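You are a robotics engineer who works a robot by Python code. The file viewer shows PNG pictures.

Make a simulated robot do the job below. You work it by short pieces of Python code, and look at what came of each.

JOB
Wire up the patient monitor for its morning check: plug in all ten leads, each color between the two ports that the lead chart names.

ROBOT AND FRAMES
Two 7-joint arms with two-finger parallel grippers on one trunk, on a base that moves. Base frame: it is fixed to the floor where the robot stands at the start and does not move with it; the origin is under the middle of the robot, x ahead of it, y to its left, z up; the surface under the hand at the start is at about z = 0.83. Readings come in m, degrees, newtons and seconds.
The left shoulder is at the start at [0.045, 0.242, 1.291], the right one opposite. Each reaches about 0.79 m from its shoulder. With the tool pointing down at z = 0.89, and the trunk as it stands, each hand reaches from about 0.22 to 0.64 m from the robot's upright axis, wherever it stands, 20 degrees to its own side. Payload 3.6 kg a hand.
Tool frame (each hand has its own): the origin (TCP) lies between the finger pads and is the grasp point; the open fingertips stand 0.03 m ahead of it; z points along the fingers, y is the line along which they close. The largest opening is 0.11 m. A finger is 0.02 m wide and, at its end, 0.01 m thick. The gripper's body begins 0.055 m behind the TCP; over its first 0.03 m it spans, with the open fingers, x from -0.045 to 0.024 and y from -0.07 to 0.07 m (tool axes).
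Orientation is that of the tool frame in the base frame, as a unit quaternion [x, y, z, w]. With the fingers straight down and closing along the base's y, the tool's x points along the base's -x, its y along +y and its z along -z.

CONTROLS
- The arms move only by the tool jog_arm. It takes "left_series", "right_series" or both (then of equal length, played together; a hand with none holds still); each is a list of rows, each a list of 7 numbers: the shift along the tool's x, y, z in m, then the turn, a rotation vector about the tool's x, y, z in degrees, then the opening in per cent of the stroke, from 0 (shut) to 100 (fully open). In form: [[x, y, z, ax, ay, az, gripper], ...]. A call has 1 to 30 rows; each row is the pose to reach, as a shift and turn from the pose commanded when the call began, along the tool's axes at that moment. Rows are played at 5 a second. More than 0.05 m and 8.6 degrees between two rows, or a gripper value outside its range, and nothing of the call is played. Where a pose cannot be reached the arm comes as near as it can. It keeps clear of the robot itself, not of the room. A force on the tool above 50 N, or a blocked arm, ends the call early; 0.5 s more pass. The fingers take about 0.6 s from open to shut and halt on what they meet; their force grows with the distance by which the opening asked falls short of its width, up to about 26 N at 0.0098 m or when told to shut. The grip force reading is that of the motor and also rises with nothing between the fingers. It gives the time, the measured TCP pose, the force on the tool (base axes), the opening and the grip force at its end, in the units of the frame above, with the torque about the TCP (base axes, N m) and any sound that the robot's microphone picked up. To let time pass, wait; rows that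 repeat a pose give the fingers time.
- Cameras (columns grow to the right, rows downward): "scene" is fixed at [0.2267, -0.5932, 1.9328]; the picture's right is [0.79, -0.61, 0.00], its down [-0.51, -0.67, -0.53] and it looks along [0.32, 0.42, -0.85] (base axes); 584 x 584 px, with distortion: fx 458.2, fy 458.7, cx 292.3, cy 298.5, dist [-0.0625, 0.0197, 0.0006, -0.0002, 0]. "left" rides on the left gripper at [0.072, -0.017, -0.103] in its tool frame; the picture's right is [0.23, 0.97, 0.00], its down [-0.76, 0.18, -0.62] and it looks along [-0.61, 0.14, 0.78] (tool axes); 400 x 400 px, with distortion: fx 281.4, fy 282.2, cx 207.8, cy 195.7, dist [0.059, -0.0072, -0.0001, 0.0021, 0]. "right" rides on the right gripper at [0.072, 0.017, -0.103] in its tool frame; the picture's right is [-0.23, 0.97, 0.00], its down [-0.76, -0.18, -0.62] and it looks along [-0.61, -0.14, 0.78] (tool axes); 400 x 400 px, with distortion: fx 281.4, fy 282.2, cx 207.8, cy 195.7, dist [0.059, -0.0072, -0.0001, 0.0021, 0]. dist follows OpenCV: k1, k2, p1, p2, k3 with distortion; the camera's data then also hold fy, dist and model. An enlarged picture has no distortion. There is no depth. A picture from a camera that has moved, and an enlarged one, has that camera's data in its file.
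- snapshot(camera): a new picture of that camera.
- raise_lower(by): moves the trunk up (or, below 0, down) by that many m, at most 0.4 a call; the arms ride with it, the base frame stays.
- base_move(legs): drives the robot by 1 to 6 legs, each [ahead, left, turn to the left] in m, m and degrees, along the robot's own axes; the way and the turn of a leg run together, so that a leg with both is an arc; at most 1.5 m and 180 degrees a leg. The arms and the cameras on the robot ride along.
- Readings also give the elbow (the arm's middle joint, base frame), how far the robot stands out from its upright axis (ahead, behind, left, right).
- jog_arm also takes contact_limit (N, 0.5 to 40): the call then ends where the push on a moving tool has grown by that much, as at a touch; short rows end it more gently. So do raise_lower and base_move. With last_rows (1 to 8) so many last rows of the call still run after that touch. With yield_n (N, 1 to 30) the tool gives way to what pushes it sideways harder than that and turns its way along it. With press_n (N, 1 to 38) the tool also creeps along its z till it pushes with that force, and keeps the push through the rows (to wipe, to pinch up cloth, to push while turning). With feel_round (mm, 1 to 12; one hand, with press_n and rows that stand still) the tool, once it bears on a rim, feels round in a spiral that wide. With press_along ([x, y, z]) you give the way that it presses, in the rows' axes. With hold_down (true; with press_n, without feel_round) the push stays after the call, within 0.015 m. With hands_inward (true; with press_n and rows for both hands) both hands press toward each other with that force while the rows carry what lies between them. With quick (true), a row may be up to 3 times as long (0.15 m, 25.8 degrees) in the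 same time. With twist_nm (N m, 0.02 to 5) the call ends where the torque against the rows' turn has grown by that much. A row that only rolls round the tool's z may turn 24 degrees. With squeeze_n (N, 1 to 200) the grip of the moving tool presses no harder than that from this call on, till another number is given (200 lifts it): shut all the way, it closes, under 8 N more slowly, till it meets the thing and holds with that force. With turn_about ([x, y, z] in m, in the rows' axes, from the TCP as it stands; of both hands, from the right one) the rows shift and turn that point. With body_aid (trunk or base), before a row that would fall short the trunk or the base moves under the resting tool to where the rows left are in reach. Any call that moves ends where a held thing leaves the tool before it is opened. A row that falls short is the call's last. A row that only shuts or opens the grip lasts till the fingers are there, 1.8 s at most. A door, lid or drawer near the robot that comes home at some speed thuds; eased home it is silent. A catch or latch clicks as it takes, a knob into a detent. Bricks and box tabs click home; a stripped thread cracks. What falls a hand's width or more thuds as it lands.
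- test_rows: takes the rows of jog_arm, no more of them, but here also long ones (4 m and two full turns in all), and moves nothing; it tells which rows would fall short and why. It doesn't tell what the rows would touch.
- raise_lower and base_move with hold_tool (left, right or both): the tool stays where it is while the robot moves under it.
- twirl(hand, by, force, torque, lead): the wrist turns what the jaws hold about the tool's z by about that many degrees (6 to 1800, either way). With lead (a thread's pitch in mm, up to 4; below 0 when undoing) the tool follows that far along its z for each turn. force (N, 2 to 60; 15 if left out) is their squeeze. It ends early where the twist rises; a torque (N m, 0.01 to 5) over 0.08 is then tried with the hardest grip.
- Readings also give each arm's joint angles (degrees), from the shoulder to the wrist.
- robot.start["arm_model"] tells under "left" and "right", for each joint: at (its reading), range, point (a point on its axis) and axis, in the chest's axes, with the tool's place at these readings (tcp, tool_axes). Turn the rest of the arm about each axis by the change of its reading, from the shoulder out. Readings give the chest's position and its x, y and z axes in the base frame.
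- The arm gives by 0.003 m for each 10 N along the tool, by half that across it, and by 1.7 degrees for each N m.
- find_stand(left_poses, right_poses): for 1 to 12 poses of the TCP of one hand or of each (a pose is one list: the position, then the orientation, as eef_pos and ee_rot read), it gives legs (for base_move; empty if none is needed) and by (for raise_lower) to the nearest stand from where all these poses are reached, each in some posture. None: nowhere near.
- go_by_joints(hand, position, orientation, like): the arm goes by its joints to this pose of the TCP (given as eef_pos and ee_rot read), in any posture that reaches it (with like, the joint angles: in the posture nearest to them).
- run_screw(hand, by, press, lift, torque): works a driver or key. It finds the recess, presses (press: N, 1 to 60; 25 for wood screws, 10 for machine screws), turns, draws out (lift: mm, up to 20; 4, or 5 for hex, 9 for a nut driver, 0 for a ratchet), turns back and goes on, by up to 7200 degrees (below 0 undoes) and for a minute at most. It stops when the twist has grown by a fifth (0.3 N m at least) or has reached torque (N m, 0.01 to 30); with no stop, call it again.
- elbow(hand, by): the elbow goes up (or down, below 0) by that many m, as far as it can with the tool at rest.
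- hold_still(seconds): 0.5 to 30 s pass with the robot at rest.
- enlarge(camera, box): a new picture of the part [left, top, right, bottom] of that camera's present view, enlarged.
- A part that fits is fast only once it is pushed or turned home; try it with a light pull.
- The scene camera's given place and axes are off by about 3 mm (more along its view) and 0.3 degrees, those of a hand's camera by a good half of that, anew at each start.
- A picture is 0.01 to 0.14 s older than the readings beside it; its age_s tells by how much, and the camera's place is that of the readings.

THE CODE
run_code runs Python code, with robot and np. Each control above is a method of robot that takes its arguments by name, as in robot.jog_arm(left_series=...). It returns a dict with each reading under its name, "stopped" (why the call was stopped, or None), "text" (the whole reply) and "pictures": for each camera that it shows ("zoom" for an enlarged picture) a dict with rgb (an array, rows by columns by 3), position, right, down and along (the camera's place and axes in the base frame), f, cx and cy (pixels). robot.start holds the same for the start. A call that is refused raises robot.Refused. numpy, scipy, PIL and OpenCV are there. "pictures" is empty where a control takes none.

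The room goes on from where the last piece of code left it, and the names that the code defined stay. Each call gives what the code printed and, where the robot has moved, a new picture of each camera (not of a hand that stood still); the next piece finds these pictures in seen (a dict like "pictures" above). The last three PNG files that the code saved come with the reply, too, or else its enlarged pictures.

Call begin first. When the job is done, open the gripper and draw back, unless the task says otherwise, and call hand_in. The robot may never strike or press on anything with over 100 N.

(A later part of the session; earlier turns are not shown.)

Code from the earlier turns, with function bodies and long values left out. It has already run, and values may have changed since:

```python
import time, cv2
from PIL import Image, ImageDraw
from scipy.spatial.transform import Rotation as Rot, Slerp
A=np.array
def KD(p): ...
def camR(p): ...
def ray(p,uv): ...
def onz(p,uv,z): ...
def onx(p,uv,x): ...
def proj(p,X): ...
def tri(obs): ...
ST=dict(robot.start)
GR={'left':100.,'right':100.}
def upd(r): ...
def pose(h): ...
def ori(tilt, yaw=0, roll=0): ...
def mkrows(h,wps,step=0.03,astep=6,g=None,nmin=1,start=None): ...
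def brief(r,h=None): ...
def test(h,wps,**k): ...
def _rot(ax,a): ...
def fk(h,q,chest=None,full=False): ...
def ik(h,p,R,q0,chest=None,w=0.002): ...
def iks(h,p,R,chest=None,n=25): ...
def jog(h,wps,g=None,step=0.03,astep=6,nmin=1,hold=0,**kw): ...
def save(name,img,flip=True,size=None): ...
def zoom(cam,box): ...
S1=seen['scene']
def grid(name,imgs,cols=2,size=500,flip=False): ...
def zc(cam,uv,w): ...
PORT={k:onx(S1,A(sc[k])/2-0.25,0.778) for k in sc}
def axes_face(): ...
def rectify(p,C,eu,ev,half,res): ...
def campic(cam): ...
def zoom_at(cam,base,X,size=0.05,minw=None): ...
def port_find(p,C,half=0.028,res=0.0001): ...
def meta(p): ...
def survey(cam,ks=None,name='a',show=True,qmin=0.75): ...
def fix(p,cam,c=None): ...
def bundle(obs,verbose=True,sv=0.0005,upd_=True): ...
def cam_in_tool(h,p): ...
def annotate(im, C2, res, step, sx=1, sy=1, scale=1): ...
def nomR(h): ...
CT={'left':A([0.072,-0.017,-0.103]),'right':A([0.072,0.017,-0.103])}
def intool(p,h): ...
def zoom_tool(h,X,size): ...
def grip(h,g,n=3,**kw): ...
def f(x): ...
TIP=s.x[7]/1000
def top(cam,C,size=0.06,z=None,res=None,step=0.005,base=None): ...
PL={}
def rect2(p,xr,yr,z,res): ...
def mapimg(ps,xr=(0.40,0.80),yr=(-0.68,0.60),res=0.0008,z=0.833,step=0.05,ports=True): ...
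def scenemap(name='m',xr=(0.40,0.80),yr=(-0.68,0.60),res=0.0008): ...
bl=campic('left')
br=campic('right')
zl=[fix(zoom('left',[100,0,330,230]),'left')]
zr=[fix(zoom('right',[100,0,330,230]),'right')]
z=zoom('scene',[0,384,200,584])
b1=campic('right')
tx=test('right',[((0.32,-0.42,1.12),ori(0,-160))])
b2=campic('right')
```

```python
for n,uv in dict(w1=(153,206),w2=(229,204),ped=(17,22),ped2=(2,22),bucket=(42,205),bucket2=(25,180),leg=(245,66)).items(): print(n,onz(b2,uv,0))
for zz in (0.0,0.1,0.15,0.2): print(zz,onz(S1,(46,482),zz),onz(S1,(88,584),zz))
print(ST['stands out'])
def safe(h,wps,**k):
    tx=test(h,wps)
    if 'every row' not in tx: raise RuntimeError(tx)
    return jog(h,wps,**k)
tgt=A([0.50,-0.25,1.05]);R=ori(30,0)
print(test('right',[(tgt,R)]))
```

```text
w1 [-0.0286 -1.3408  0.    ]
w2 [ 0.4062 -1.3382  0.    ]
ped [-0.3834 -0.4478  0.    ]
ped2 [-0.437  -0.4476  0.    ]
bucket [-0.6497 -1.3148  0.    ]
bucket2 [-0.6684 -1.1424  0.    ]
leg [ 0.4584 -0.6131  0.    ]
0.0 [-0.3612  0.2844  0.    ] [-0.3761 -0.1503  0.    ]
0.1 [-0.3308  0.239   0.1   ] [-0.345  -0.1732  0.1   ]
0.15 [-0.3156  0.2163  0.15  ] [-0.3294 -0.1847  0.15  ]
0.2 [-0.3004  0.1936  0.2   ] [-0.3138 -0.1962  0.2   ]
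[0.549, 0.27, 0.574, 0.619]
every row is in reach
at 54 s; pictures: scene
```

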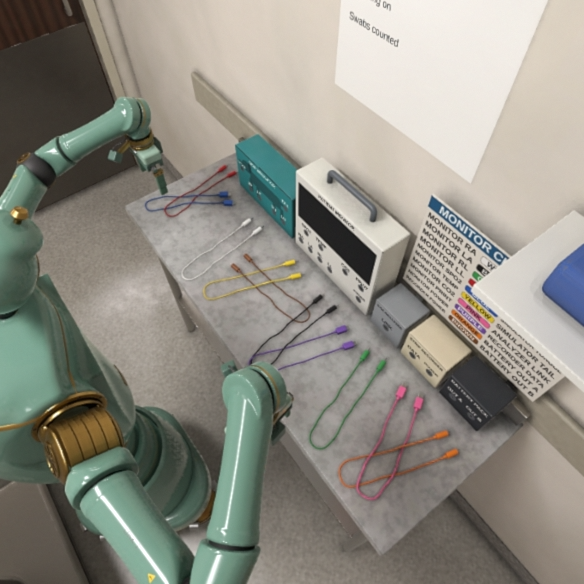

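```python
from scipy.spatial import ConvexHull
safe('right',[((0.50,-0.30,1.05),ori(30,0))])
TZ=0.83
DIM={'round':dict(L=0.029,W=0.0134,H=0.0134,pin=0.014,pw=0.0035,ph=0.0035,shape='r'),
     'power':dict(L=0.029,W=0.0134,H=0.0134,pin=0.010,pw=0.0055,ph=0.0055,shape='r'),
     'flatA':dict(L=0.028,W=0.016,H=0.012,pin=0.011,pw=0.012,ph=0.0045,shape='b'),
     'flatB':dict(L=0.028,W=0.016,H=0.012,pin=0.011,pw=0.012,ph=0.008,shape='b')}
KIND=dict(white='round',black='round',green='round',red='round',yellow='round',orange='power',brown='power',blue='flatA',purple='flatA',pink='flatB')
_sph=A([[np.cos(a)*np.cos(b),np.sin(a)*np.cos(b),np.sin(b)] for a in np.arange(8)*np.pi/4 for b in(-np.pi/4,0,np.pi/4)]+[[0,0,1],[0,0,-1]])
def body_pts(d):
    L,W,H=d['L'],d['W'],d['H']
    if d['shape']=='r':
        t=np.arange(24)*np.pi/12;e=0.0007
        return np.vstack([np.c_[np.full(24,x),r*np.cos(t),r*np.sin(t)] for x,r in((0,W/2-e),(-e,W/2),(-L+e,W/2),(-L,W/2-e))])
    e=0.0012
    return np.vstack([A([x,y,z])+e*_sph for x in(-e,-L+e) for y in(-W/2+e,W/2-e) for z in(-H/2+e,H/2-e)])
def pin_pts(d):
    if d['shape']=='r':
        t=np.arange(12)*np.pi/6;r=d['pw']/2
        return np.vstack([np.c_[np.full(12,x),rr*np.cos(t),rr*np.sin(t)] for x,rr in((0,r),(d['pin']-r,r),(d['pin'],r*0.4))])
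    return A([[x,y*d['pw']/2,z*d['ph']/2] for x in(0,d['pin']) for y in(-1,1) for z in(-1,1)])
def cone_pts(d):
    t=np.arange(12)*np.pi/6
    return np.vstack([np.c_[np.full(12,x),r*np.cos(t),r*np.sin(t)] for x,r in((-d['L'],0.004),(-d['L']-0.008,0.0027))])
def pj(p,X):
    c=(X-p['position'])@camR(p);return c[:,:2]/c[:,2:]*p['f']+[p['cx'],p['cy']]
def hull(uv): return cv2.convexHull(uv.astype('f'))[:,0,:].astype(float)
def contour(uv,n=120):
    H=hull(uv);E=np.roll(H,-1,0)-H;l=np.linalg.norm(E,axis=1);c=np.r_[0,np.cumsum(l)]
    s=(np.arange(n)+.5)/n*c[-1];i=np.searchsorted(c,s)-1;T=E[i]/l[i,None]
    P=H[i]+T*(s-c[i])[:,None];N=np.c_[T[:,1],-T[:,0]]
    if ((P-H.mean(0))*N).sum()<0: N=-N
    return P,N
def grads(rgb,sig):
    f=cv2.GaussianBlur(np.sqrt(rgb.astype('f'))*16,(0,0),sig)
    return cv2.Sobel(f,cv2.CV_32F,1,0)*(sig/8*2.5),cv2.Sobel(f,cv2.CV_32F,0,1)*(sig/8*2.5)
def samp(im,P): return cv2.remap(im,P[:,0].astype('f')[None],P[:,1].astype('f')[None],cv2.INTER_LINEAR,borderValue=0)[0]
def escore(G,p,pts,mask=None,clip=40):
    P,N=contour(pj(p,pts))
    g=np.linalg.norm(samp(G[0],P)*N[:,:1]+samp(G[1],P)*N[:,1:],axis=1);v=np.tanh(g/clip)
    if mask is not None: v=v*samp(mask,P)
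    return v.mean()
def Rz(yaw,pitch=0): return Rot.from_euler('ZY',[yaw,-pitch],degrees=True)
def overlay(p,d,F,R,extra=None):
    o=cv2.resize(p['rgb'],None,fx=2,fy=2,interpolation=cv2.INTER_CUBIC)
    for pts,c in((body_pts(d),(255,0,255)),(pin_pts(d),(0,255,255))):
        H=hull(pj(p,F+R.apply(pts)))*2+0.5
        cv2.polylines(o,[np.round(H*16).astype('int32')],True,c,1,cv2.LINE_AA,4)
    for X in extra or []:
        H=hull(pj(p,X))*2+0.5;cv2.polylines(o,[np.round(H*16).astype('int32')],True,(255,255,0),1,cv2.LINE_AA,4)
    return o
from scipy.optimize import minimize
def fit_table(ps,d,C,yaw,rad=0.008,drad=16,free=False,masks=None):
    # C: guess of the body's middle; returns front-face centre, yaw, score
    ps=ps if isinstance(ps,list) else [ps];masks=masks or [None]*len(ps)
    def pts(x,d=d):
        R=Rz(x[2]);M=A([x[0]/1000,x[1]/1000,TZ+d['H']/2]);return M+R.apply(body_pts(d)+[d['L']/2,0,0])
    p=ps[0];sc_=p['f']/((A(C)-p['position'])@p['along'])/1000
    G=grads(p['rgb'],max(1.5,sc_*0.5));cands=[]
    g=np.arange(-rad,rad+1e-9,0.001)
    for yw in np.arange(yaw-drad,yaw+drad+.1,4):
        X=pts([C[0]*1000,C[1]*1000,yw]);P,N=contour(pj(p,X),60);c0=X.mean(0)
        D=A([[a,b,0] for a in g for b in g]);sh=pj(p,c0+D)-pj(p,c0[None])
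        Q=(P[None]+sh[:,None]);mu=Q[...,0].astype('f');mv=Q[...,1].astype('f')
        v=np.tanh(np.linalg.norm(cv2.remap(G[0],mu,mv,cv2.INTER_LINEAR)*N[None,:,:1]+cv2.remap(G[1],mu,mv,cv2.INTER_LINEAR)*N[None,:,1:],axis=2)/40)
        if masks[0] is not None: v=v*cv2.remap(masks[0],mu,mv,cv2.INTER_LINEAR)
        v=v.mean(1);j=v.argmax();cands.append((v[j],[(C[0]+D[j,0])*1000,(C[1]+D[j,1])*1000,yw]))
    x=A(max(cands,key=lambda c:c[0])[1]);dd=dict(d)
    for sg in(0.4,0.15):
        Gs=[grads(q['rgb'],max(1.2,q['f']/((A(C)-q['position'])@q['along'])/1000*sg)) for q in ps]
        def dims(x):
            if len(x)==3: return dd
            e=dict(dd);e['L']=x[3]/1000;e['W']=x[4]/1000;e['H']=(x[5] if d['shape']=='b' else x[4])/1000;return e
        if free and len(x)==3: x=np.r_[x,d['L']*1000,d['W']*1000,d['H']*1000]
        f=lambda x:-sum(escore(G,q,pts(x,dims(x)),m) for G,q,m in zip(Gs,ps,masks))/len(ps)
        s=minimize(f,x,method='Nelder-Mead',options=dict(initial_simplex=np.vstack([x,x+np.diag([.5,.5,1.5,.5,.4,.4][:len(x)])]),xatol=0.02,fatol=1e-4));x=s.x
    e=dims(x);R=Rz(x[2]);F=A([x[0]/1000,x[1]/1000,TZ+e['H']/2])+R.apply([e['L']/2,0,0])
    if free: print({k:round(e[k]*1000,2) for k in 'LWH'})
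    return F,x[2],-s.fun,[overlay(q,e,F,R) for q in ps]
LOW=A([0.0097,0,TIP])
def grasp_pose(F,yaw,tilt,back=0.020,up=0.0012):
    R=ori(tilt,yaw);low=A([F[0],F[1],TZ+up])-Rz(yaw).apply([back,0,0]);return low-R.apply(LOW),R
YAW=dict(white1=6,white2=6,yellow1=-18,yellow2=-22,black1=3,black2=0,purple1=-15,purple2=-15,green1=15,green2=14,pink1=25,pink2=25,orange1=-20,orange2=-18,brown1=90,brown2=92,blue1=-32,blue2=-35,red1=10,red2=3)
bs=campic('scene');outs=[];PF={}
t=time.time()
for k in PL:
    z=fix(zoom_at('scene',bs,PL[k],0.075),'scene')
    F,yw,s,o=fit_table(z,DIM[KIND[k[:-1]]],PL[k],YAW[k],free=False);PF[k]=(F,yw);outs+=o;print(k,F,round(yw,1),round(s,2))
grid('a',outs,cols=5,size=300);print(time.time()-t)
```

```text
white1 [0.7122 0.2758 0.8367] 7.8 0.88
white2 [0.719  0.2263 0.8367] 7.8 0.89
yellow1 [0.7247 0.0582 0.8367] -20.4 0.82
yellow2 [0.709  0.0091 0.8367] -22.4 0.82
black1 [ 0.712  -0.0839  0.8367] 6.1 0.71
black2 [ 0.7218 -0.1352  0.8367] -0.7 0.73
purple1 [ 0.7003 -0.2042  0.836 ] -17.3 0.5
purple2 [ 0.6846 -0.2517  0.836 ] -17.0 0.5
green1 [ 0.7005 -0.2916  0.8367] 16.8 0.65
green2 [ 0.7151 -0.3395  0.8367] 16.9 0.62
pink1 [ 0.7038 -0.421   0.836 ] 24.4 0.6
pink2 [ 0.7174 -0.4675  0.836 ] 30.4 0.65
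orange1 [ 0.7081 -0.5698  0.8367] -19.8 0.75
orange2 [ 0.6943 -0.6142  0.8367] -15.4 0.76
brown1 [0.621  0.1682 0.8367] 94.7 0.6
brown2 [0.5701 0.1602 0.8367] 98.6 0.61
blue1 [0.7173 0.4143 0.836 ] -34.5 0.62
blue2 [0.7076 0.3716 0.836 ] -40.5 0.57
red1 [0.7835 0.533  0.8367] 11.2 0.74
red2 [0.7944 0.4868 0.8367] -0.3 0.72
16.09744882583618
at 58 s; pictures: scene, right, a.png
```

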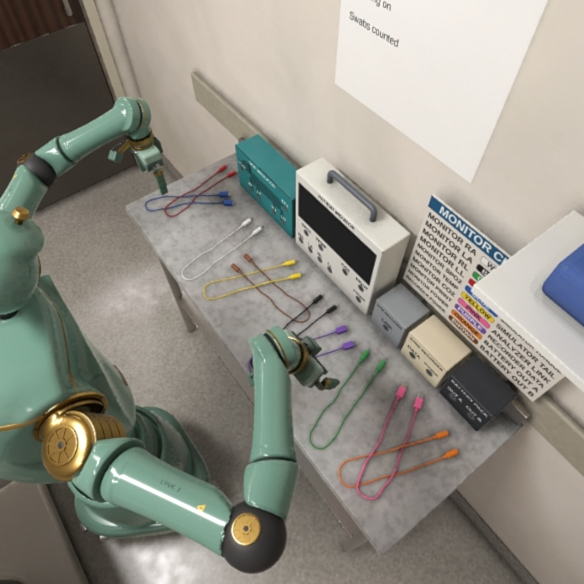

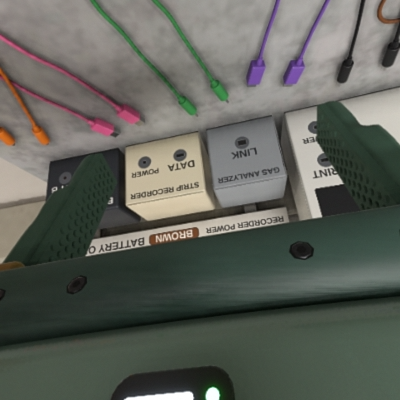

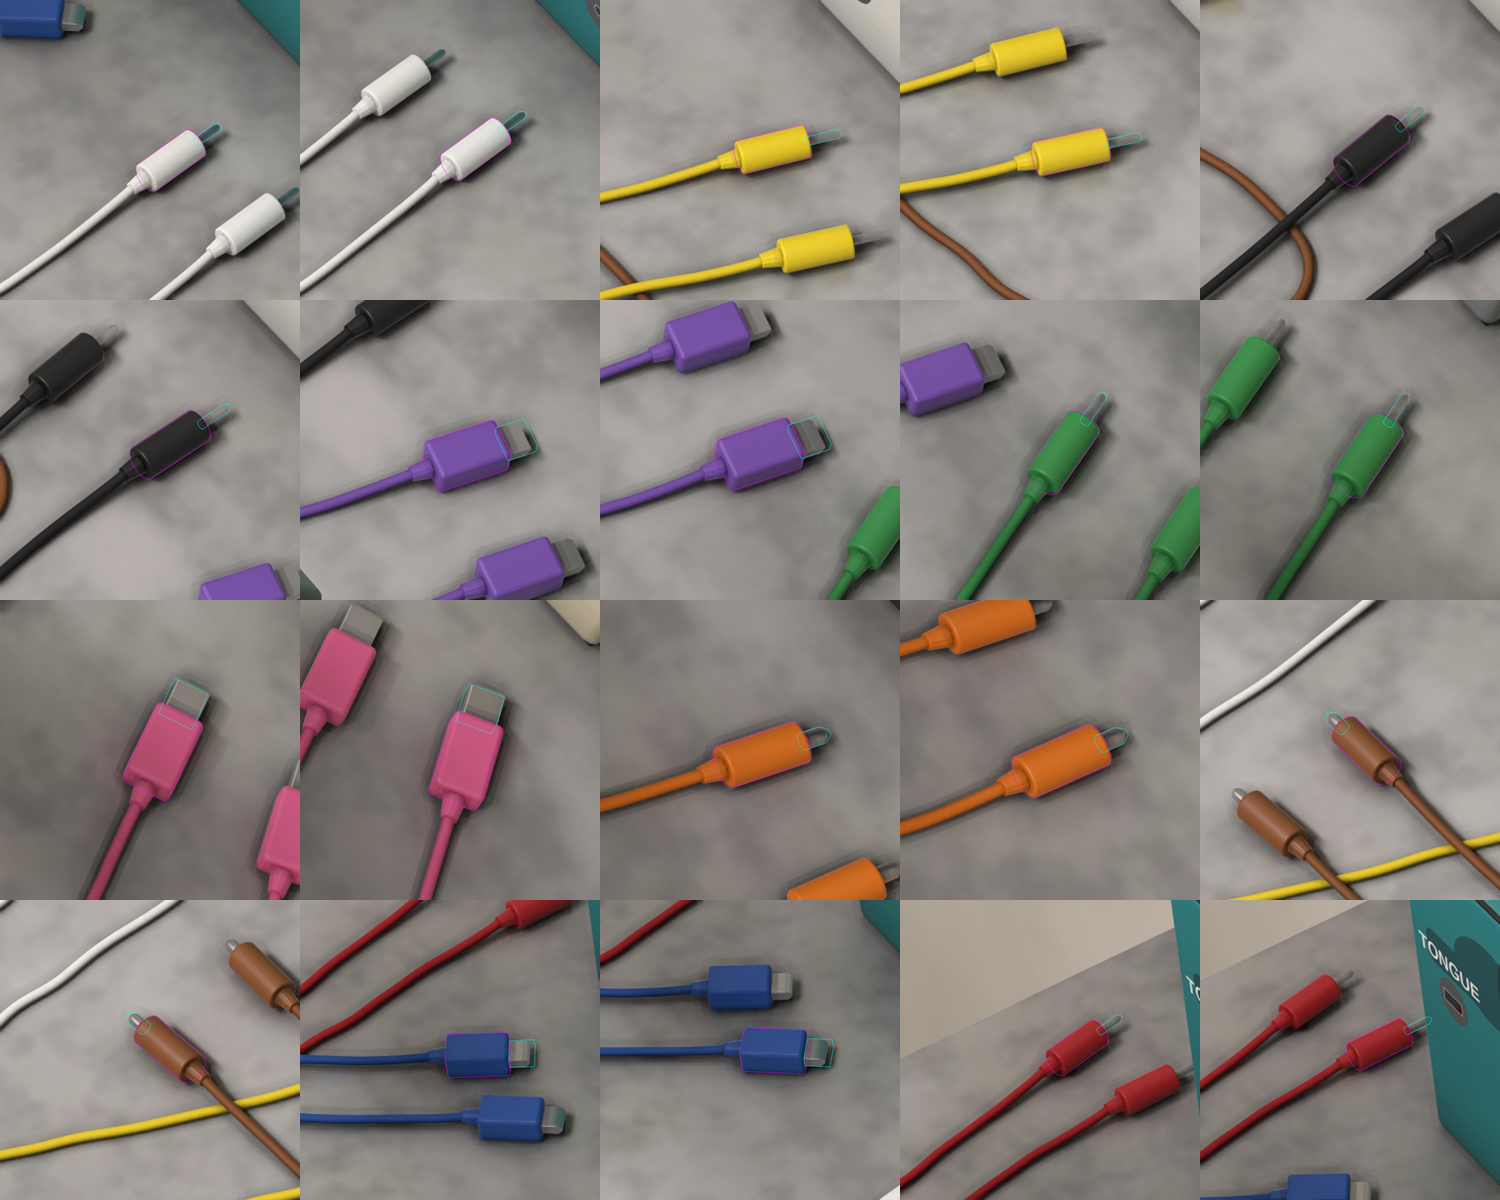

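```python
FEAT=['chroma']
def grads(rgb,sig):
    lab=cv2.cvtColor(rgb.astype('f')/255,cv2.COLOR_RGB2Lab)
    w=A([0.6,3.0,3.0],'f') if FEAT[0]=='chroma' else A([3.0,2.0,2.0],'f')
    f=cv2.GaussianBlur(lab*w,(0,0),sig)
    return cv2.Sobel(f,cv2.CV_32F,1,0)*(sig/8*2.5),cv2.Sobel(f,cv2.CV_32F,0,1)*(sig/8*2.5)
def setfeat(k): FEAT[0]='lum' if k[:-1] in('white','black') else 'chroma'
def finger_pts(op,s,z0=-0.05):
    return A([[x,s*(op/2+y),z] for x in(-0.0097,0.0097) for y,z in((-0.0003,TIP),(0.0095,TIP),(0.0105,0.0),(-0.0003,z0),(0.015,z0),(0.015,-0.001))])
def finger_mask(zt,op,dil=5):
    m=np.zeros(zt['rgb'].shape[:2],'uint8')
    for s in(1,-1): cv2.fillConvexPoly(m,np.round(hull(pj(zt,finger_pts(op,s)))).astype('int32'),1)
    if dil: m=cv2.dilate(m,np.ones((2*dil+1,2*dil+1),'uint8'))
    return (1-m).astype('f')
def cam2tool(h,p):
    # tool pose implied by a (fixed) camera pose
    Rm=camR(p)@nomR(h).T;return p['position']-Rm@CT[h],Rot.from_matrix(Rm)
def drive(dx,dy,dyaw=None):
    x,y,th=ST['robot x, y, heading'];dyaw=-th if dyaw is None else dyaw
    v=Rz(-th).apply([dx,dy,0]);r=upd(robot.base_move(legs=[[float(v[0]),float(v[1]),float(dyaw)]]))
    print('base',ST['robot x, y, heading'],r['stopped'],ST['stands out']);return r
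def stand(x,y): 
    X,Y,_=ST['robot x, y, heading'];return drive(x-X,y-Y)
stand(0.04,0.0)
k='yellow2';h='left';F,yw=PF[k];P,R=grasp_pose(F,yw,35)
P2,R2=grasp_pose(A([0.455,-0.025,0]),-90,35)
print(test(h,[(P+[0,0,0.1],R),(P,R),(P+[0,0,0.1],R),(P2+[0,0,0.1],R2),(P2,R2)]))
safe(h,[(P+[-0.03,0.05,0.12],R),(P+[0,0,0.03],R)],g=32,hold=1);brief({},h)
def look_table(h,k,free=False,name='a',rad=0.006,drad=8,extra=[]):
    setfeat(k);d=DIM[KIND[k[:-1]]];F,yw=PF[k];C=F-Rz(yw).apply([d['L']/2,0,0])
    b=fix(campic(h),h);z0=zoom_at(h,b,C,0.05);z=fix(z0,h)
    m=finger_mask(intool(z0,h),ST[h+'_opening'])
    F2,yw2,s,o=fit_table([z]+extra,d,C,yw,rad,drad,free,[m]+[None]*len(extra))
    Pc,Rc=cam2tool(h,z);Pm,Rm=pose(h)
    print(k,'F',F2,'yaw',round(yw2,1),'score',round(s,2),'moved',((F2-F)*1000).round(1),'cam-tcp',((Pc-Pm)*1000).round(1),np.degrees((Rc*Rm.inv()).as_rotvec()).round(2))
    PF[k]=(F2,yw2)
    if name: grid(name,o,cols=len(o),size=600,flip=[True]+[False]*len(extra))
    return Pc,Rc,s,o
look_table(h,k,free=True);
```

```text
base [0.0415, -0.002, 0.3] None [0.549, 0.299, 0.575, 0.587]
every row is in reach
left p [0.6835 0.0215 0.8902] F [-0.6, -0.5, 0.4] M [-0.01, 0.02, -0.01] open 0.0346 gf 0.0 elb [0.3667, 0.2536, 1.0101] q [59.8, 6.4, -51.9, 70.7, 51.9, -82.5, 48.0]
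{'L': np.float64(28.03), 'W': np.float64(13.61), 'H': np.float64(13.61)}
yellow2 F [0.7092 0.0104 0.8368] yaw -21.3 score 0.88 moved [0.2 1.3 0.1] cam-tcp [-1.3  0.2  0.1] [-0.12 -0.08 -0.15]
at 64 s; pictures: scene, right, left, a.png
```

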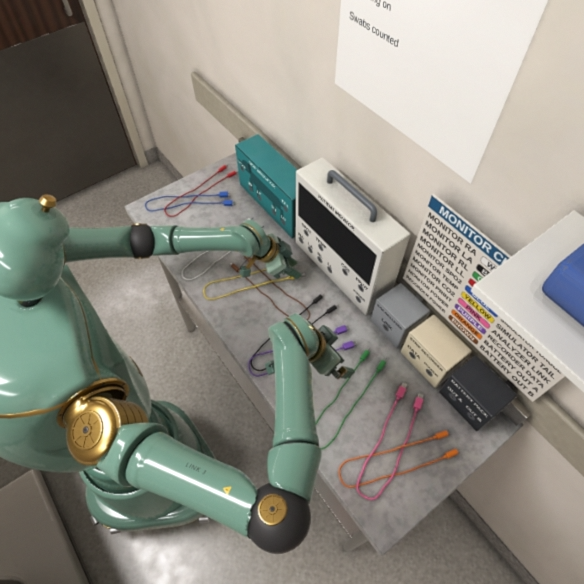

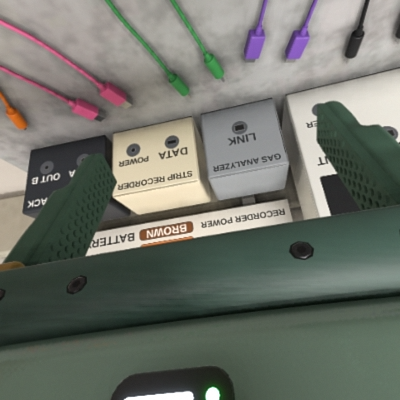

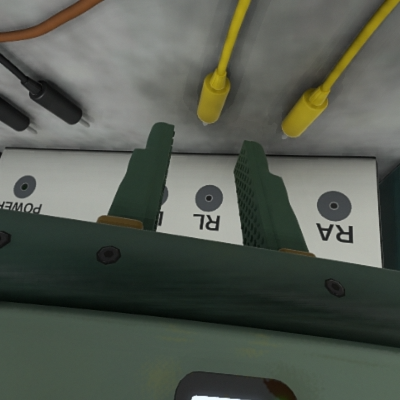

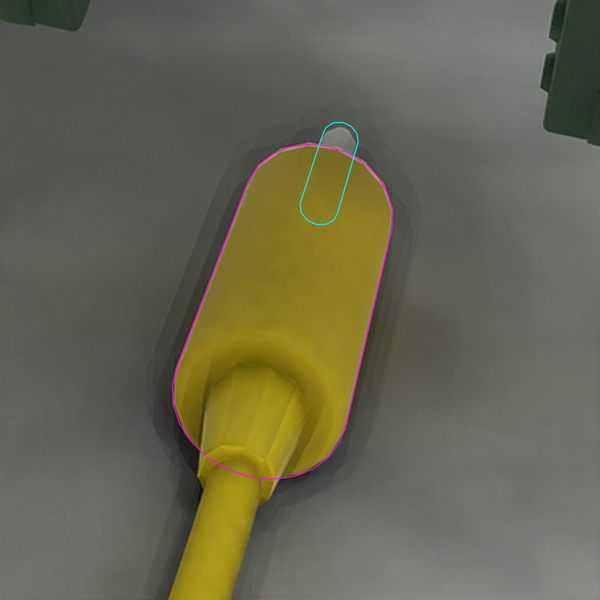

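```python
for kk in('round','power'): DIM[kk].update(L=0.028,W=0.0136,H=0.0136)
def jogrel(h,start,wps,g=None,step=0.03,astep=6,nmin=1,hold=0,**kw):
    if g is not None: GR[h]=float(g)
    rows=mkrows(h,wps,step,astep,None,nmin,start=start);rows+=[rows[-1]]*hold
    assert len(rows)<=30,len(rows)
    r=upd(robot.jog_arm(**{h+'_series':rows},**kw))
    if r['stopped']: print('STOPPED:',r['stopped'])
    return r
def shift(h,v,**kw):
    P,R=pose(h);return jogrel(h,(P,R),[(P+A(v,float),R)],**kw)
def campose(h):
    return cam2tool(h,fix(campic(h),h))
def lowz(P,R): return (P+R.apply(LOW))[2]-TZ
Pc,Rc,s,o=look_table(h,k,name=None)
F,yw=PF[k];P,R=grasp_pose(F,yw,35,up=0.004)
r=jogrel(h,(Pc,Rc),[(P+[0,0,0.015],R),(P,R)],step=0.006,hold=1,contact_limit=5)
Pc,Rc=campose(h);print('low cam',lowz(Pc,Rc),'low tcp',lowz(*pose(h)),Pc-P);brief(r,h)
r=shift(h,[0,0,-0.007],step=0.0005,contact_limit=2.5);print(r['text'])
Pc,Rc=campose(h);print('low cam',lowz(Pc,Rc),'low tcp',lowz(*pose(h)),Pc-P)
```

```text
yellow2 F [0.7092 0.0104 0.8368] yaw -21.4 score 0.87 moved [-0. -0. -0.] cam-tcp [-1.3  0.2  0.1] [-0.12 -0.08 -0.15]
low cam 0.004114014559246537 low tcp 0.0033979767491483237 [ 0.0002 -0.0024  0.0001]
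left p [0.6816 0.0199 0.8629] F [0.4, 0.0, 0.1] M [0.01, -0.02, 0.01] open 0.0346 gf 0.2 elb [0.3617, 0.2477, 1.003] q [58.3, 5.6, -53.0, 67.6, 48.6, -78.0, 47.2]
STOPPED: stopped in row 11 (left hand): the force on the tool changed by as much as was asked; the commanded pose now lies on the row's line, as far along as the tool got
time_s: 68.1
left_eef_pos: [0.6813, 0.0207, 0.86]
left_ee_rot: [0.179, 0.937, -0.055, 0.296]
left_force: [0.4, -0.2, 0.1]
left_moment: [0.04, -0.02, -0.02]
left_opening: 0.0346
left_grasp_force: 0.1
left_joint angles: [57.8, 5.8, -53.0, 67.9, 48.2, -77.4, 47.2]
left_elbow: [0.3608, 0.2482, 1.0002]
right_eef_pos: [0.541, -0.2991, 1.0496]
right_ee_rot: [-0.002, 0.966, 0.0, 0.258]
right_force: [-0.1, -0.5, 0.5]
right_moment: [-0.02, -0.04, 0.02]
right_opening: 0.1097
right_grasp_force: 0.1
right_joint angles: [120.4, 66.2, -111.1, 122.6, 94.3, -81.0, 83.7]
right_elbow: [0.2577, -0.5186, 1.2389]
left joints allow a turn about the tool's z of: [240.0, -150.0]
trunk travel left (down, up): [-0.306, 0.458]
robot x, y, heading: [0.0413, -0.002, 0.3]
stands out: [0.674, 0.299, 0.327, 0.587]
chest position: [0.0923, -0.0012, 1.1922]
chest axes: [[0.9897, 0.0019, -0.143], [-0.0019, 1.0, 0.0001], [0.143, 0.0002, 0.9897]]
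stopped in row 11 (left hand): the force on the tool changed by as much as was asked; the commanded pose now lies on the row's line, as far along as the tool got
low cam 0.0014543456834114066 low tcp 0.0005308553621609091 [-0.0018 -0.0007 -0.0025]
at 68 s; pictures: scene, left, 296_zoom.png
```

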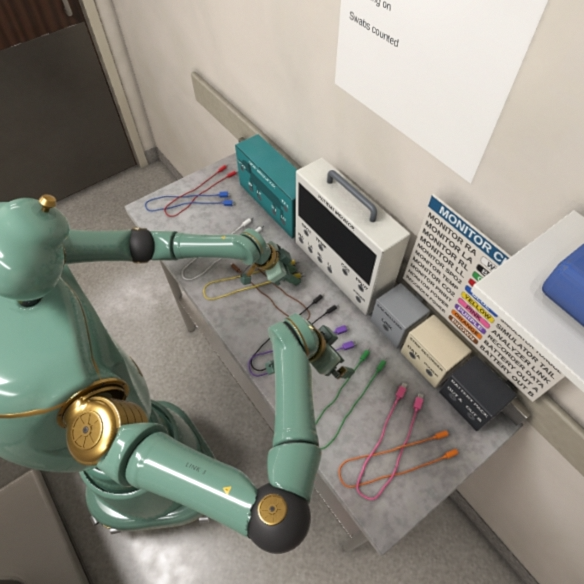

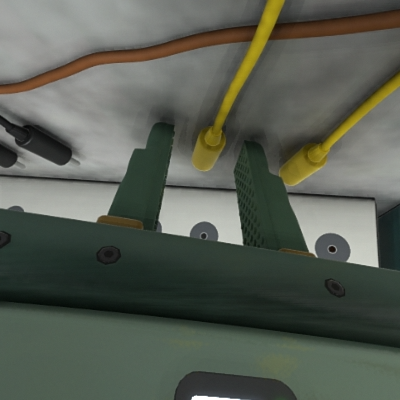

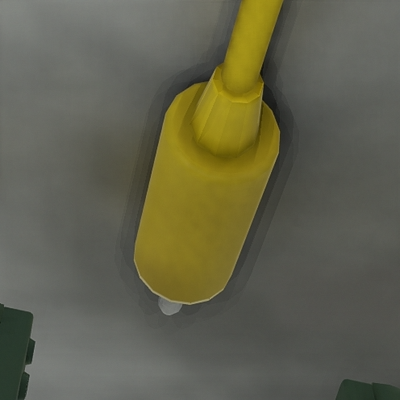

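```python
HELD={}
def look_touch(h,k,name='a',low=0.0):
    # fit with the camera height taken from the fingertips being `low` over the table
    setfeat(k);d=DIM[KIND[k[:-1]]];F,yw=PF[k];C=F-Rz(yw).apply([d['L']/2,0,0])
    b=fix(campic(h),h);z0=zoom_at(h,b,C,0.045);z=fix(z0,h)
    Pc,Rc=cam2tool(h,z);dz=low-lowz(Pc,Rc);z['position']=z['position']+[0,0,dz];Pc=Pc+[0,0,dz]
    m=finger_mask(intool(z0,h),ST[h+'_opening'])
    F2,yw2,s,o=fit_table([z],d,C,yw,0.005,4,False,[m])
    return Pc,Rc,F2,yw2,s,o[0],dz
def tool_plug(Pc,Rc,F,yw): return Rc.inv().apply(F-Pc),Rc.inv()*Rz(yw)
def fit_hand(h,name='a',verbose=True):
    H=HELD[h];k=H['k'];setfeat(k);d=DIM[KIND[k[:-1]]];F0,R0=H['F'],H['R']
    z=zoom_tool(h,F0-R0.apply([d['L']/2,0,0]),0.04);m=finger_mask(z,ST[h+'_opening'],4)
    bp=body_pts(d);piv=A([-0.018,0,0])
    def ps(x):
        R=R0*Rot.from_euler('ZYX',[x[4],-x[3],x[5]],degrees=True);return F0+R0.apply(piv+x[:3]/1000)-R.apply(piv),R
    sig=A([1.5,0.6,0.5,3,2,3]);x=np.zeros(6)
    for sg in(5,1.8):
        G=grads(z['rgb'],sg)
        def f(x):
            F,R=ps(x);return -escore(G,z,F+R.apply(bp),m)+0.004*((x/sig)**2).sum()
        s=minimize(f,x,method='Nelder-Mead',options=dict(initial_simplex=np.vstack([x,x+np.diag([.7,.4,.4,1.5,1,1 if d['shape']=='b' else 0.01])]),xatol=0.02,fatol=1e-4));x=s.x
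    F,R=ps(x);o=overlay(z,d,F,R,[finger_pts(ST[h+'_opening'],s_) for s_ in(1,-1)])
    if verbose: print('in hand',k,'dx,dy,dz,pitch,yaw,roll',x.round(2),'score',round(-s.fun,2),'open',ST[h+'_opening'])
    if name: save(name,o)
    return F,R,o,x
Pc,Rc,F,yw,s,o,dz=look_touch(h,k);print(F,yw,s,dz)
P,R=grasp_pose(F,yw,35,up=0.001);print((P-Pc)*1000)
r=jogrel(h,(Pc,Rc),[(Pc+[0,0,0.0012],Rc),(P,R)],hold=1)
Ft,Rt=tool_plug(P,R,F,yw);HELD[h]=dict(k=k,F=Ft,R=Rt)
r=grip(h,0,4);brief(r,h)
o1=fit_hand(h,None)[2]
r=shift(h,[0,0,0.03],step=0.01,hold=1);brief(r,h)
o2=fit_hand(h,None)[2]
grid('a',[o,o1,o2],cols=3,size=600,flip=True)
```

```text
[0.7079 0.0101 0.8368] -21.324652203127712 0.7336235858439198 -0.0014543456834114066
[0.5516 0.4218 1.0008]
left p [0.6813 0.0194 0.8621] F [1.8, -0.3, 1.9] M [-0.03, -0.08, -0.03] open 0.0123 gf 26.1 elb [0.3611, 0.2454, 0.9993] q [57.8, 5.5, -52.9, 67.7, 47.9, -77.6, 47.8]
in hand yellow2 dx,dy,dz,pitch,yaw,roll [ 0.26  0.05 -0.44 -0.76 -0.51  0.02] score 0.32 open 0.0123
left p [0.6824 0.02   0.8921] F [-0.9, 0.3, -0.4] M [0.0, -0.03, 0.04] open 0.0123 gf 25.6 elb [0.3659, 0.2489, 1.0103] q [59.5, 5.7, -51.2, 70.7, 50.8, -83.4, 49.6]
in hand yellow2 dx,dy,dz,pitch,yaw,roll [-0.02  0.02 -0.29 -0.84 -0.46  0.  ] score 0.32 open 0.0123
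at 71 s; pictures: scene, left, a.png
```

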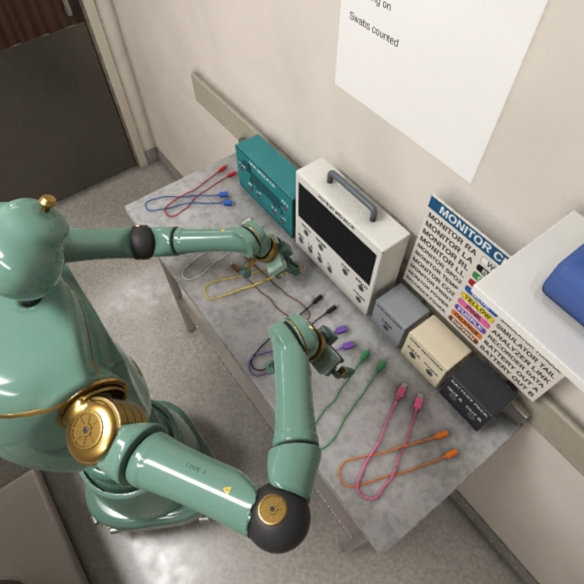

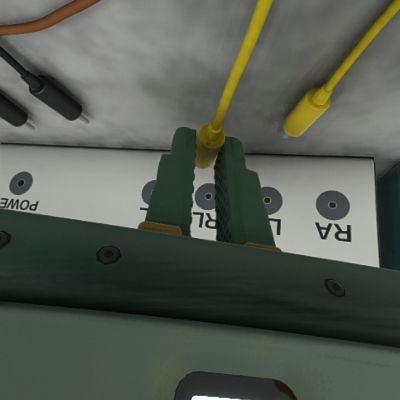

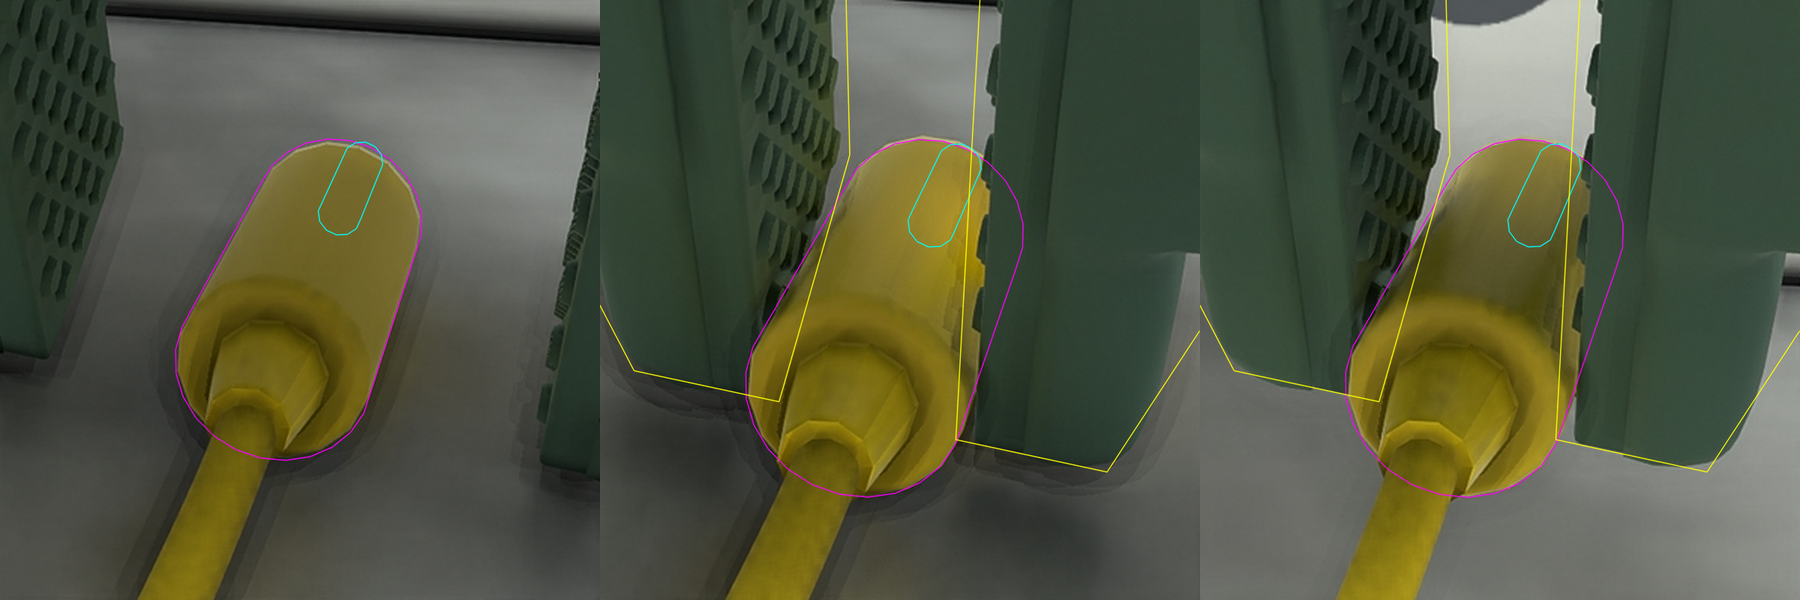

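```python
def plug_pose(h,F,yaw,pitch=0):
    # tool pose that puts the held plug's front face at F with this heading
    H=HELD[h];R=Rz(yaw,pitch)*H['R'].inv();return A(F,float)-R.apply(H['F']),R
def held_at(h):
    P,R=pose(h);H=HELD[h];v=(R*H['R']).apply([1,0,0]);return P+R.apply(H['F']),np.degrees(np.arctan2(v[1],v[0]))
def sim_path(h,wps,start=None,q0=None):
    q=A(q0 if q0 is not None else ST[h+'_joint angles'],float)
    for p,R in wps:
        q,e=ik(h,A(p),R,q);print(A(p),q.round(0),round(e,3),'elbow',fk(h,q,None,True)[2][3].round(2))
wps=[plug_pose(h,(0.66,0.05,0.96),-10),plug_pose(h,(0.62,0.22,1.0),35),plug_pose(h,(0.52,0.37,0.93),75),plug_pose(h,(0.505,0.39,0.84),80)]
print(test(h,wps));sim_path(h,wps)
```

```text
every row is in reach
[0.6316 0.055  0.9837] [  73.   20.  -66.   95.   70. -103.   86.] 0.0 elbow [0.39 0.32 1.07]
[0.5964 0.2035 1.0237] [ 104.   36.  -99.  106.   96. -113.  143.] 0.0 elbow [0.38 0.4  1.21]
[0.5125 0.3422 0.9537] [ 128.   35. -147.  112.  104.  -89.  172.] 0.032 elbow [0.35 0.41 1.3 ]
[0.5    0.3616 0.8637] [ 114.   36. -147.  104.   97.  -82.  172.] 0.161 elbow [0.37 0.41 1.24]
at 71 s; pictures: scene
```

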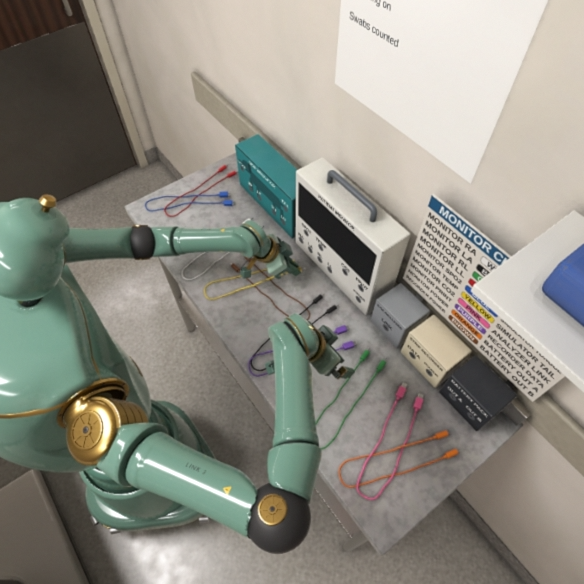

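```python
def place(h,F,yaw,extra=0.0008,g=27,up=0.06):
    H=HELD[h];d=DIM[KIND[H['k'][:-1]]];F=A([F[0],F[1],TZ+d['H']/2+extra])
    P,R=plug_pose(h,F,yaw)
    safe(h,[(P+[0,0,0.012],R)],step=0.02,hold=1)
    r=jog(h,[(P,R)],step=0.0015,contact_limit=3)
    grip(h,g,3)
    Fh,yw=held_at(h);Fh[2]=TZ+d['H']/2;PF[H['k']]=(Fh,yw);HELD.pop(h)
    shift(h,[0,0,up],step=0.015)
wps=[plug_pose(h,(0.67,0.04,0.98),-10),plug_pose(h,(0.63,0.20,1.0),30),plug_pose(h,(0.56,0.35,0.93),60),plug_pose(h,(0.545,0.375,0.87),62)]
safe(h,wps,step=0.025);brief({},h)
```

```text
left p [0.531  0.3507 0.8939] F [-0.1, 0.1, -0.3] M [0.02, 0.01, 0.01] open 0.0123 gf 25.7 elb [0.2299, 0.2716, 0.9022] q [25.5, 5.7, -2.0, 109.3, 26.0, -137.4, 102.9]
at 76 s; pictures: scene, left
```

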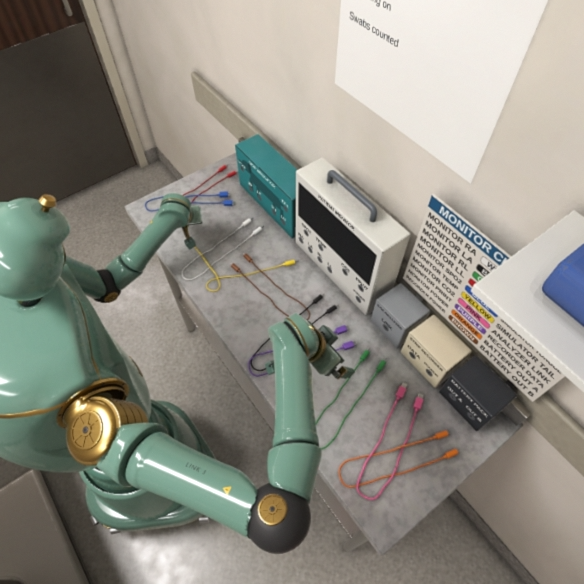

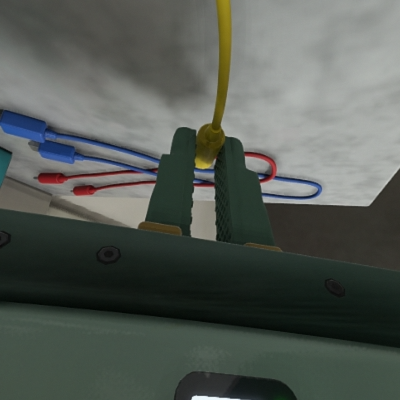

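```python
place('left',(0.545,0.375),62,up=0.08);print(PF['yellow2'])
look_table('left','yellow2',name='a')
safe('left',[((0.52,0.40,1.08),ori(30,10))],hold=1)
scenemap()
```

```text
(array([0.5441, 0.3741, 0.8368]), np.float64(62.1058029220738))
yellow2 F [0.5388 0.3713 0.8368] yaw 86.3 score 0.75 moved [-5.3 -2.9  0. ] cam-tcp [ 0.1 -2.1 -0.6] [-0.09 -0.1  -0.17]
at 84 s; pictures: scene, left, a.png, m.png
```

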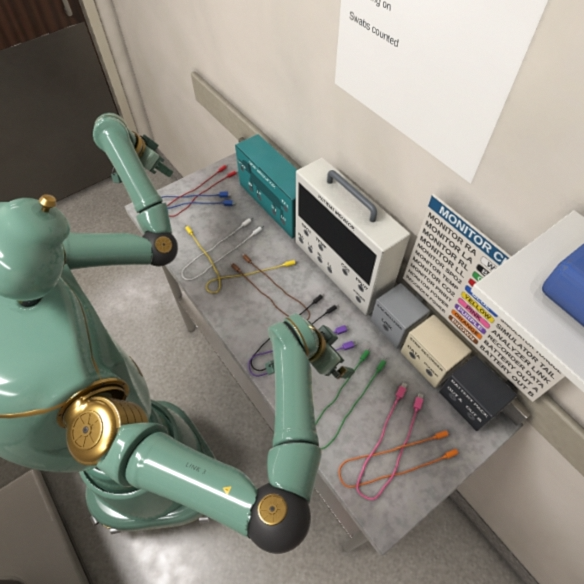

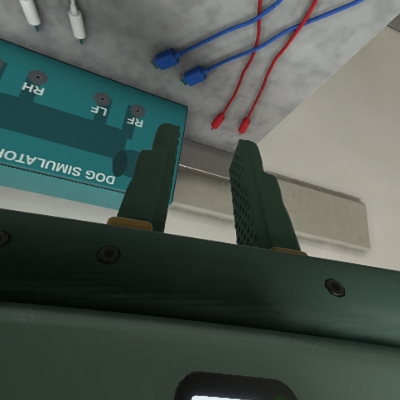

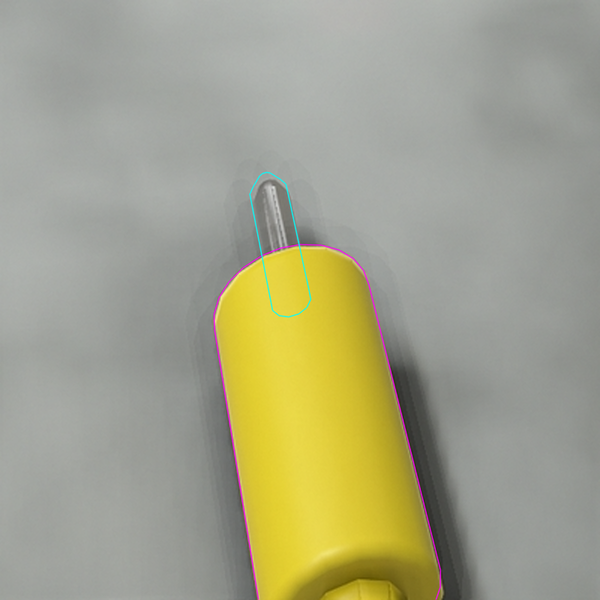

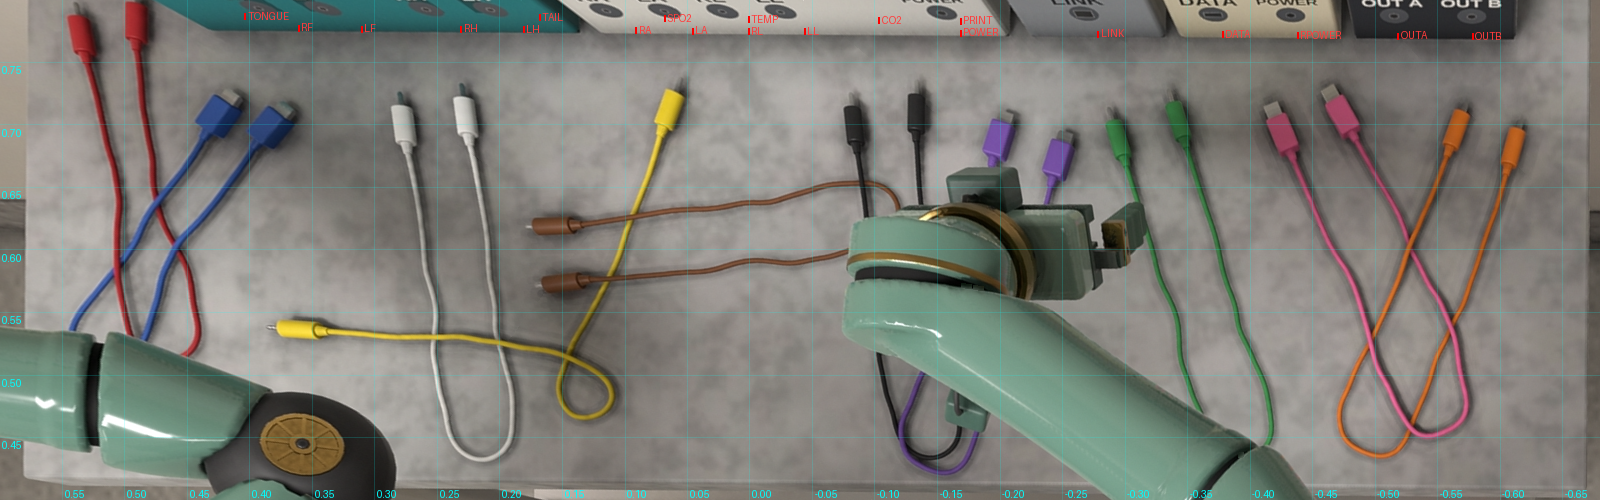

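```python
DIM['round']['pin']=0.0133
def scene_fit(k,C=None,yaw=None,rad=0.008,drad=16,free=False):
    setfeat(k);d=DIM[KIND[k[:-1]]];F,yw=PF[k]
    if C is None: C=F-Rz(yw).apply([d['L']/2,0,0])
    C=A([C[0],C[1],0.8365]);yaw=yw if yaw is None else yaw
    z=fix(zoom_at('scene',S1,C,0.075),'scene');F2,yw2,s,o=fit_table(z,d,C,yaw,rad,drad,free)
    PF[k]=(F2,yw2);print('scene',k,F2,round(yw2,1),round(s,2));return o[0],z
def hover(h,k,tilt=35,g=29,via=None,dz=0.03,name='a',free=False,rad=0.008,drad=12):
    F,yw=PF[k];P,R=grasp_pose(F,yw,tilt)
    wps=(via or [])+[(P+[0,0,dz+0.05],R),(P+[0,0,dz],R)]
    safe(h,wps,g=g,hold=1,step=0.035,astep=7)
    return look_table(h,k,free=free,name=name,rad=rad,drad=drad)
def pick(h,k,tilt=35,back=0.020,lift=0.03,name='a',look=None,low=0.0005):
    Pc,Rc,s,o0=look or look_table(h,k,name=None)
    assert s>0.5,s
    Pm,Rm=pose(h);Pc=Pc.copy();Pc[2]=(Pc[2]+Pm[2])/2
    F,yw=PF[k];P,R=grasp_pose(F,yw,tilt,back,up=0.004)
    r=jogrel(h,(Pc,Rc),[(P+[0,0,0.018],R),(P,R)],step=0.006,contact_limit=5)
    assert not r['stopped'],'touch on the way down, low %.4f'%lowz(*pose(h))
    r=shift(h,[0,0,-0.008],step=0.0005,contact_limit=2.2);lt=lowz(*pose(h))
    assert r['stopped'] and lt<0.003,('touch',lt)
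    Pc,Rc,F,yw,s,o,dz=look_touch(h,k,low=low);print('touch low tcp %.4f dz %.4f'%(lt,dz),F,round(yw,1),round(s,2))
    assert s>0.45,s
    P,R=grasp_pose(F,yw,tilt,back,up=0.0013)
    jogrel(h,(Pc,Rc),[(Pc+[0,0,0.001],Rc),(P,R)],hold=1)
    Ft,Rt=tool_plug(P,R,F,yw);HELD[h]=dict(k=k,F=Ft,R=Rt)
    grip(h,0,4);print('open',ST[h+'_opening'],'F',ST[h+'_force'])
    assert ST[h+'_opening']>0.009
    shift(h,[0,0,lift],step=0.01,hold=1)
    F2,R2,o2,x=fit_hand(h,None);HELD[h].update(F0=Ft,R0=Rt,Ffit=F2,Rfit=R2,x=x)
    if name: grid(name,[o0[0],o,o2],cols=3,size=500,flip=True)
stand(0.04,-0.35)
h='right';k='orange1'
lk=hover(h,k,free=True);brief({},h)
```

```text
base [0.0401, -0.3503, 0.3] None [0.524, 0.3, 0.454, 0.586]
{'L': np.float64(28.13), 'W': np.float64(13.28), 'H': np.float64(13.28)}
orange1 F [ 0.7063 -0.569   0.8366] yaw -19.6 score 0.89 moved [-1.7  0.8 -0.1] cam-tcp [ 0.5 -0.8 -1.8] [0.11 0.07 0.04]
right p [ 0.6806 -0.5601  0.8903] F [-0.1, 0.1, 0.4] M [-0.01, 0.0, -0.03] open 0.032 gf 0.1 elb [0.3998, -0.7146, 1.1681] q [95.7, 28.4, -113.4, 81.3, 72.0, -71.2, 110.9]
at 89 s; pictures: scene, right, left, a.png
```

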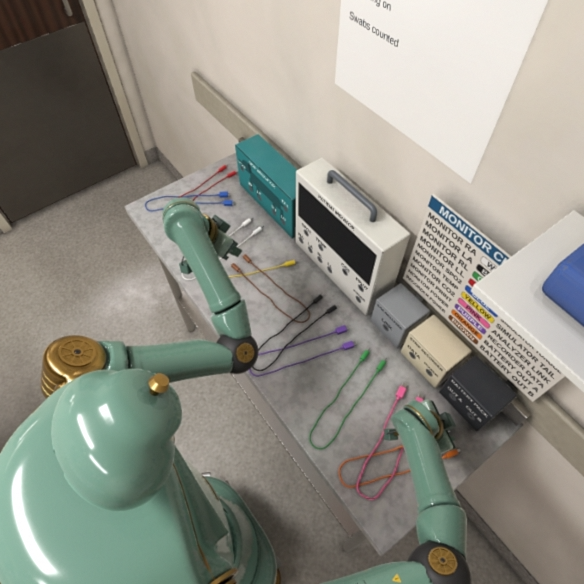

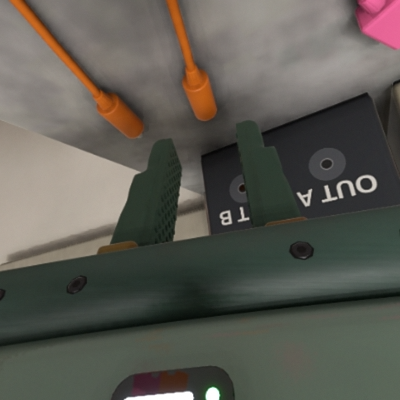

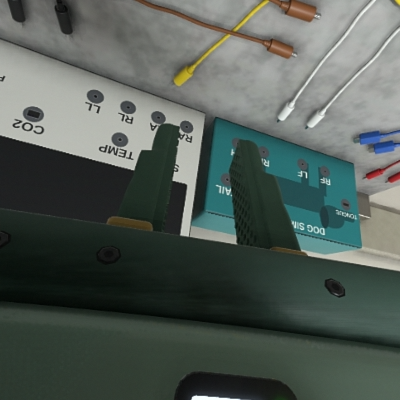

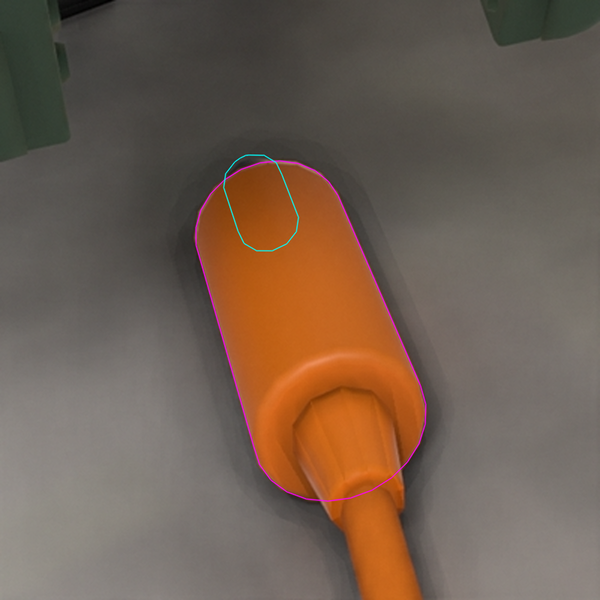

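```python
DIM['power']['pin']=0.009
pick(h,k,look=lk)
wps=[plug_pose(h,(0.69,-0.56,0.93),-15),plug_pose(h,(0.69,-0.40,0.93),15),plug_pose(h,(0.702,-0.381,0.87),20)]
safe(h,wps,step=0.025);brief({},h)
```

```text
STOPPED: stopped in row 12 (right hand): the force on the tool changed by as much as was asked; the commanded pose now lies on the row's line, as far along as the tool got
touch low tcp 0.0014 dz 0.0006 [ 0.7065 -0.57    0.8368] -19.8 0.86
open 0.0125 F [0.2, -0.2, 1.2]
in hand orange1 dx,dy,dz,pitch,yaw,roll [ 1.55 -0.11  0.43  0.69  0.81 -0.01] score 0.28 open 0.0125
right p [ 0.6739 -0.3919  0.8935] F [0.6, -0.2, -0.8] M [0.0, 0.0, 0.0] open 0.0125 gf 26.3 elb [0.4138, -0.6442, 1.1525] q [92.7, 15.9, -108.7, 75.8, 72.3, -53.6, 72.8]
at 99 s; pictures: scene, right, a.png
```

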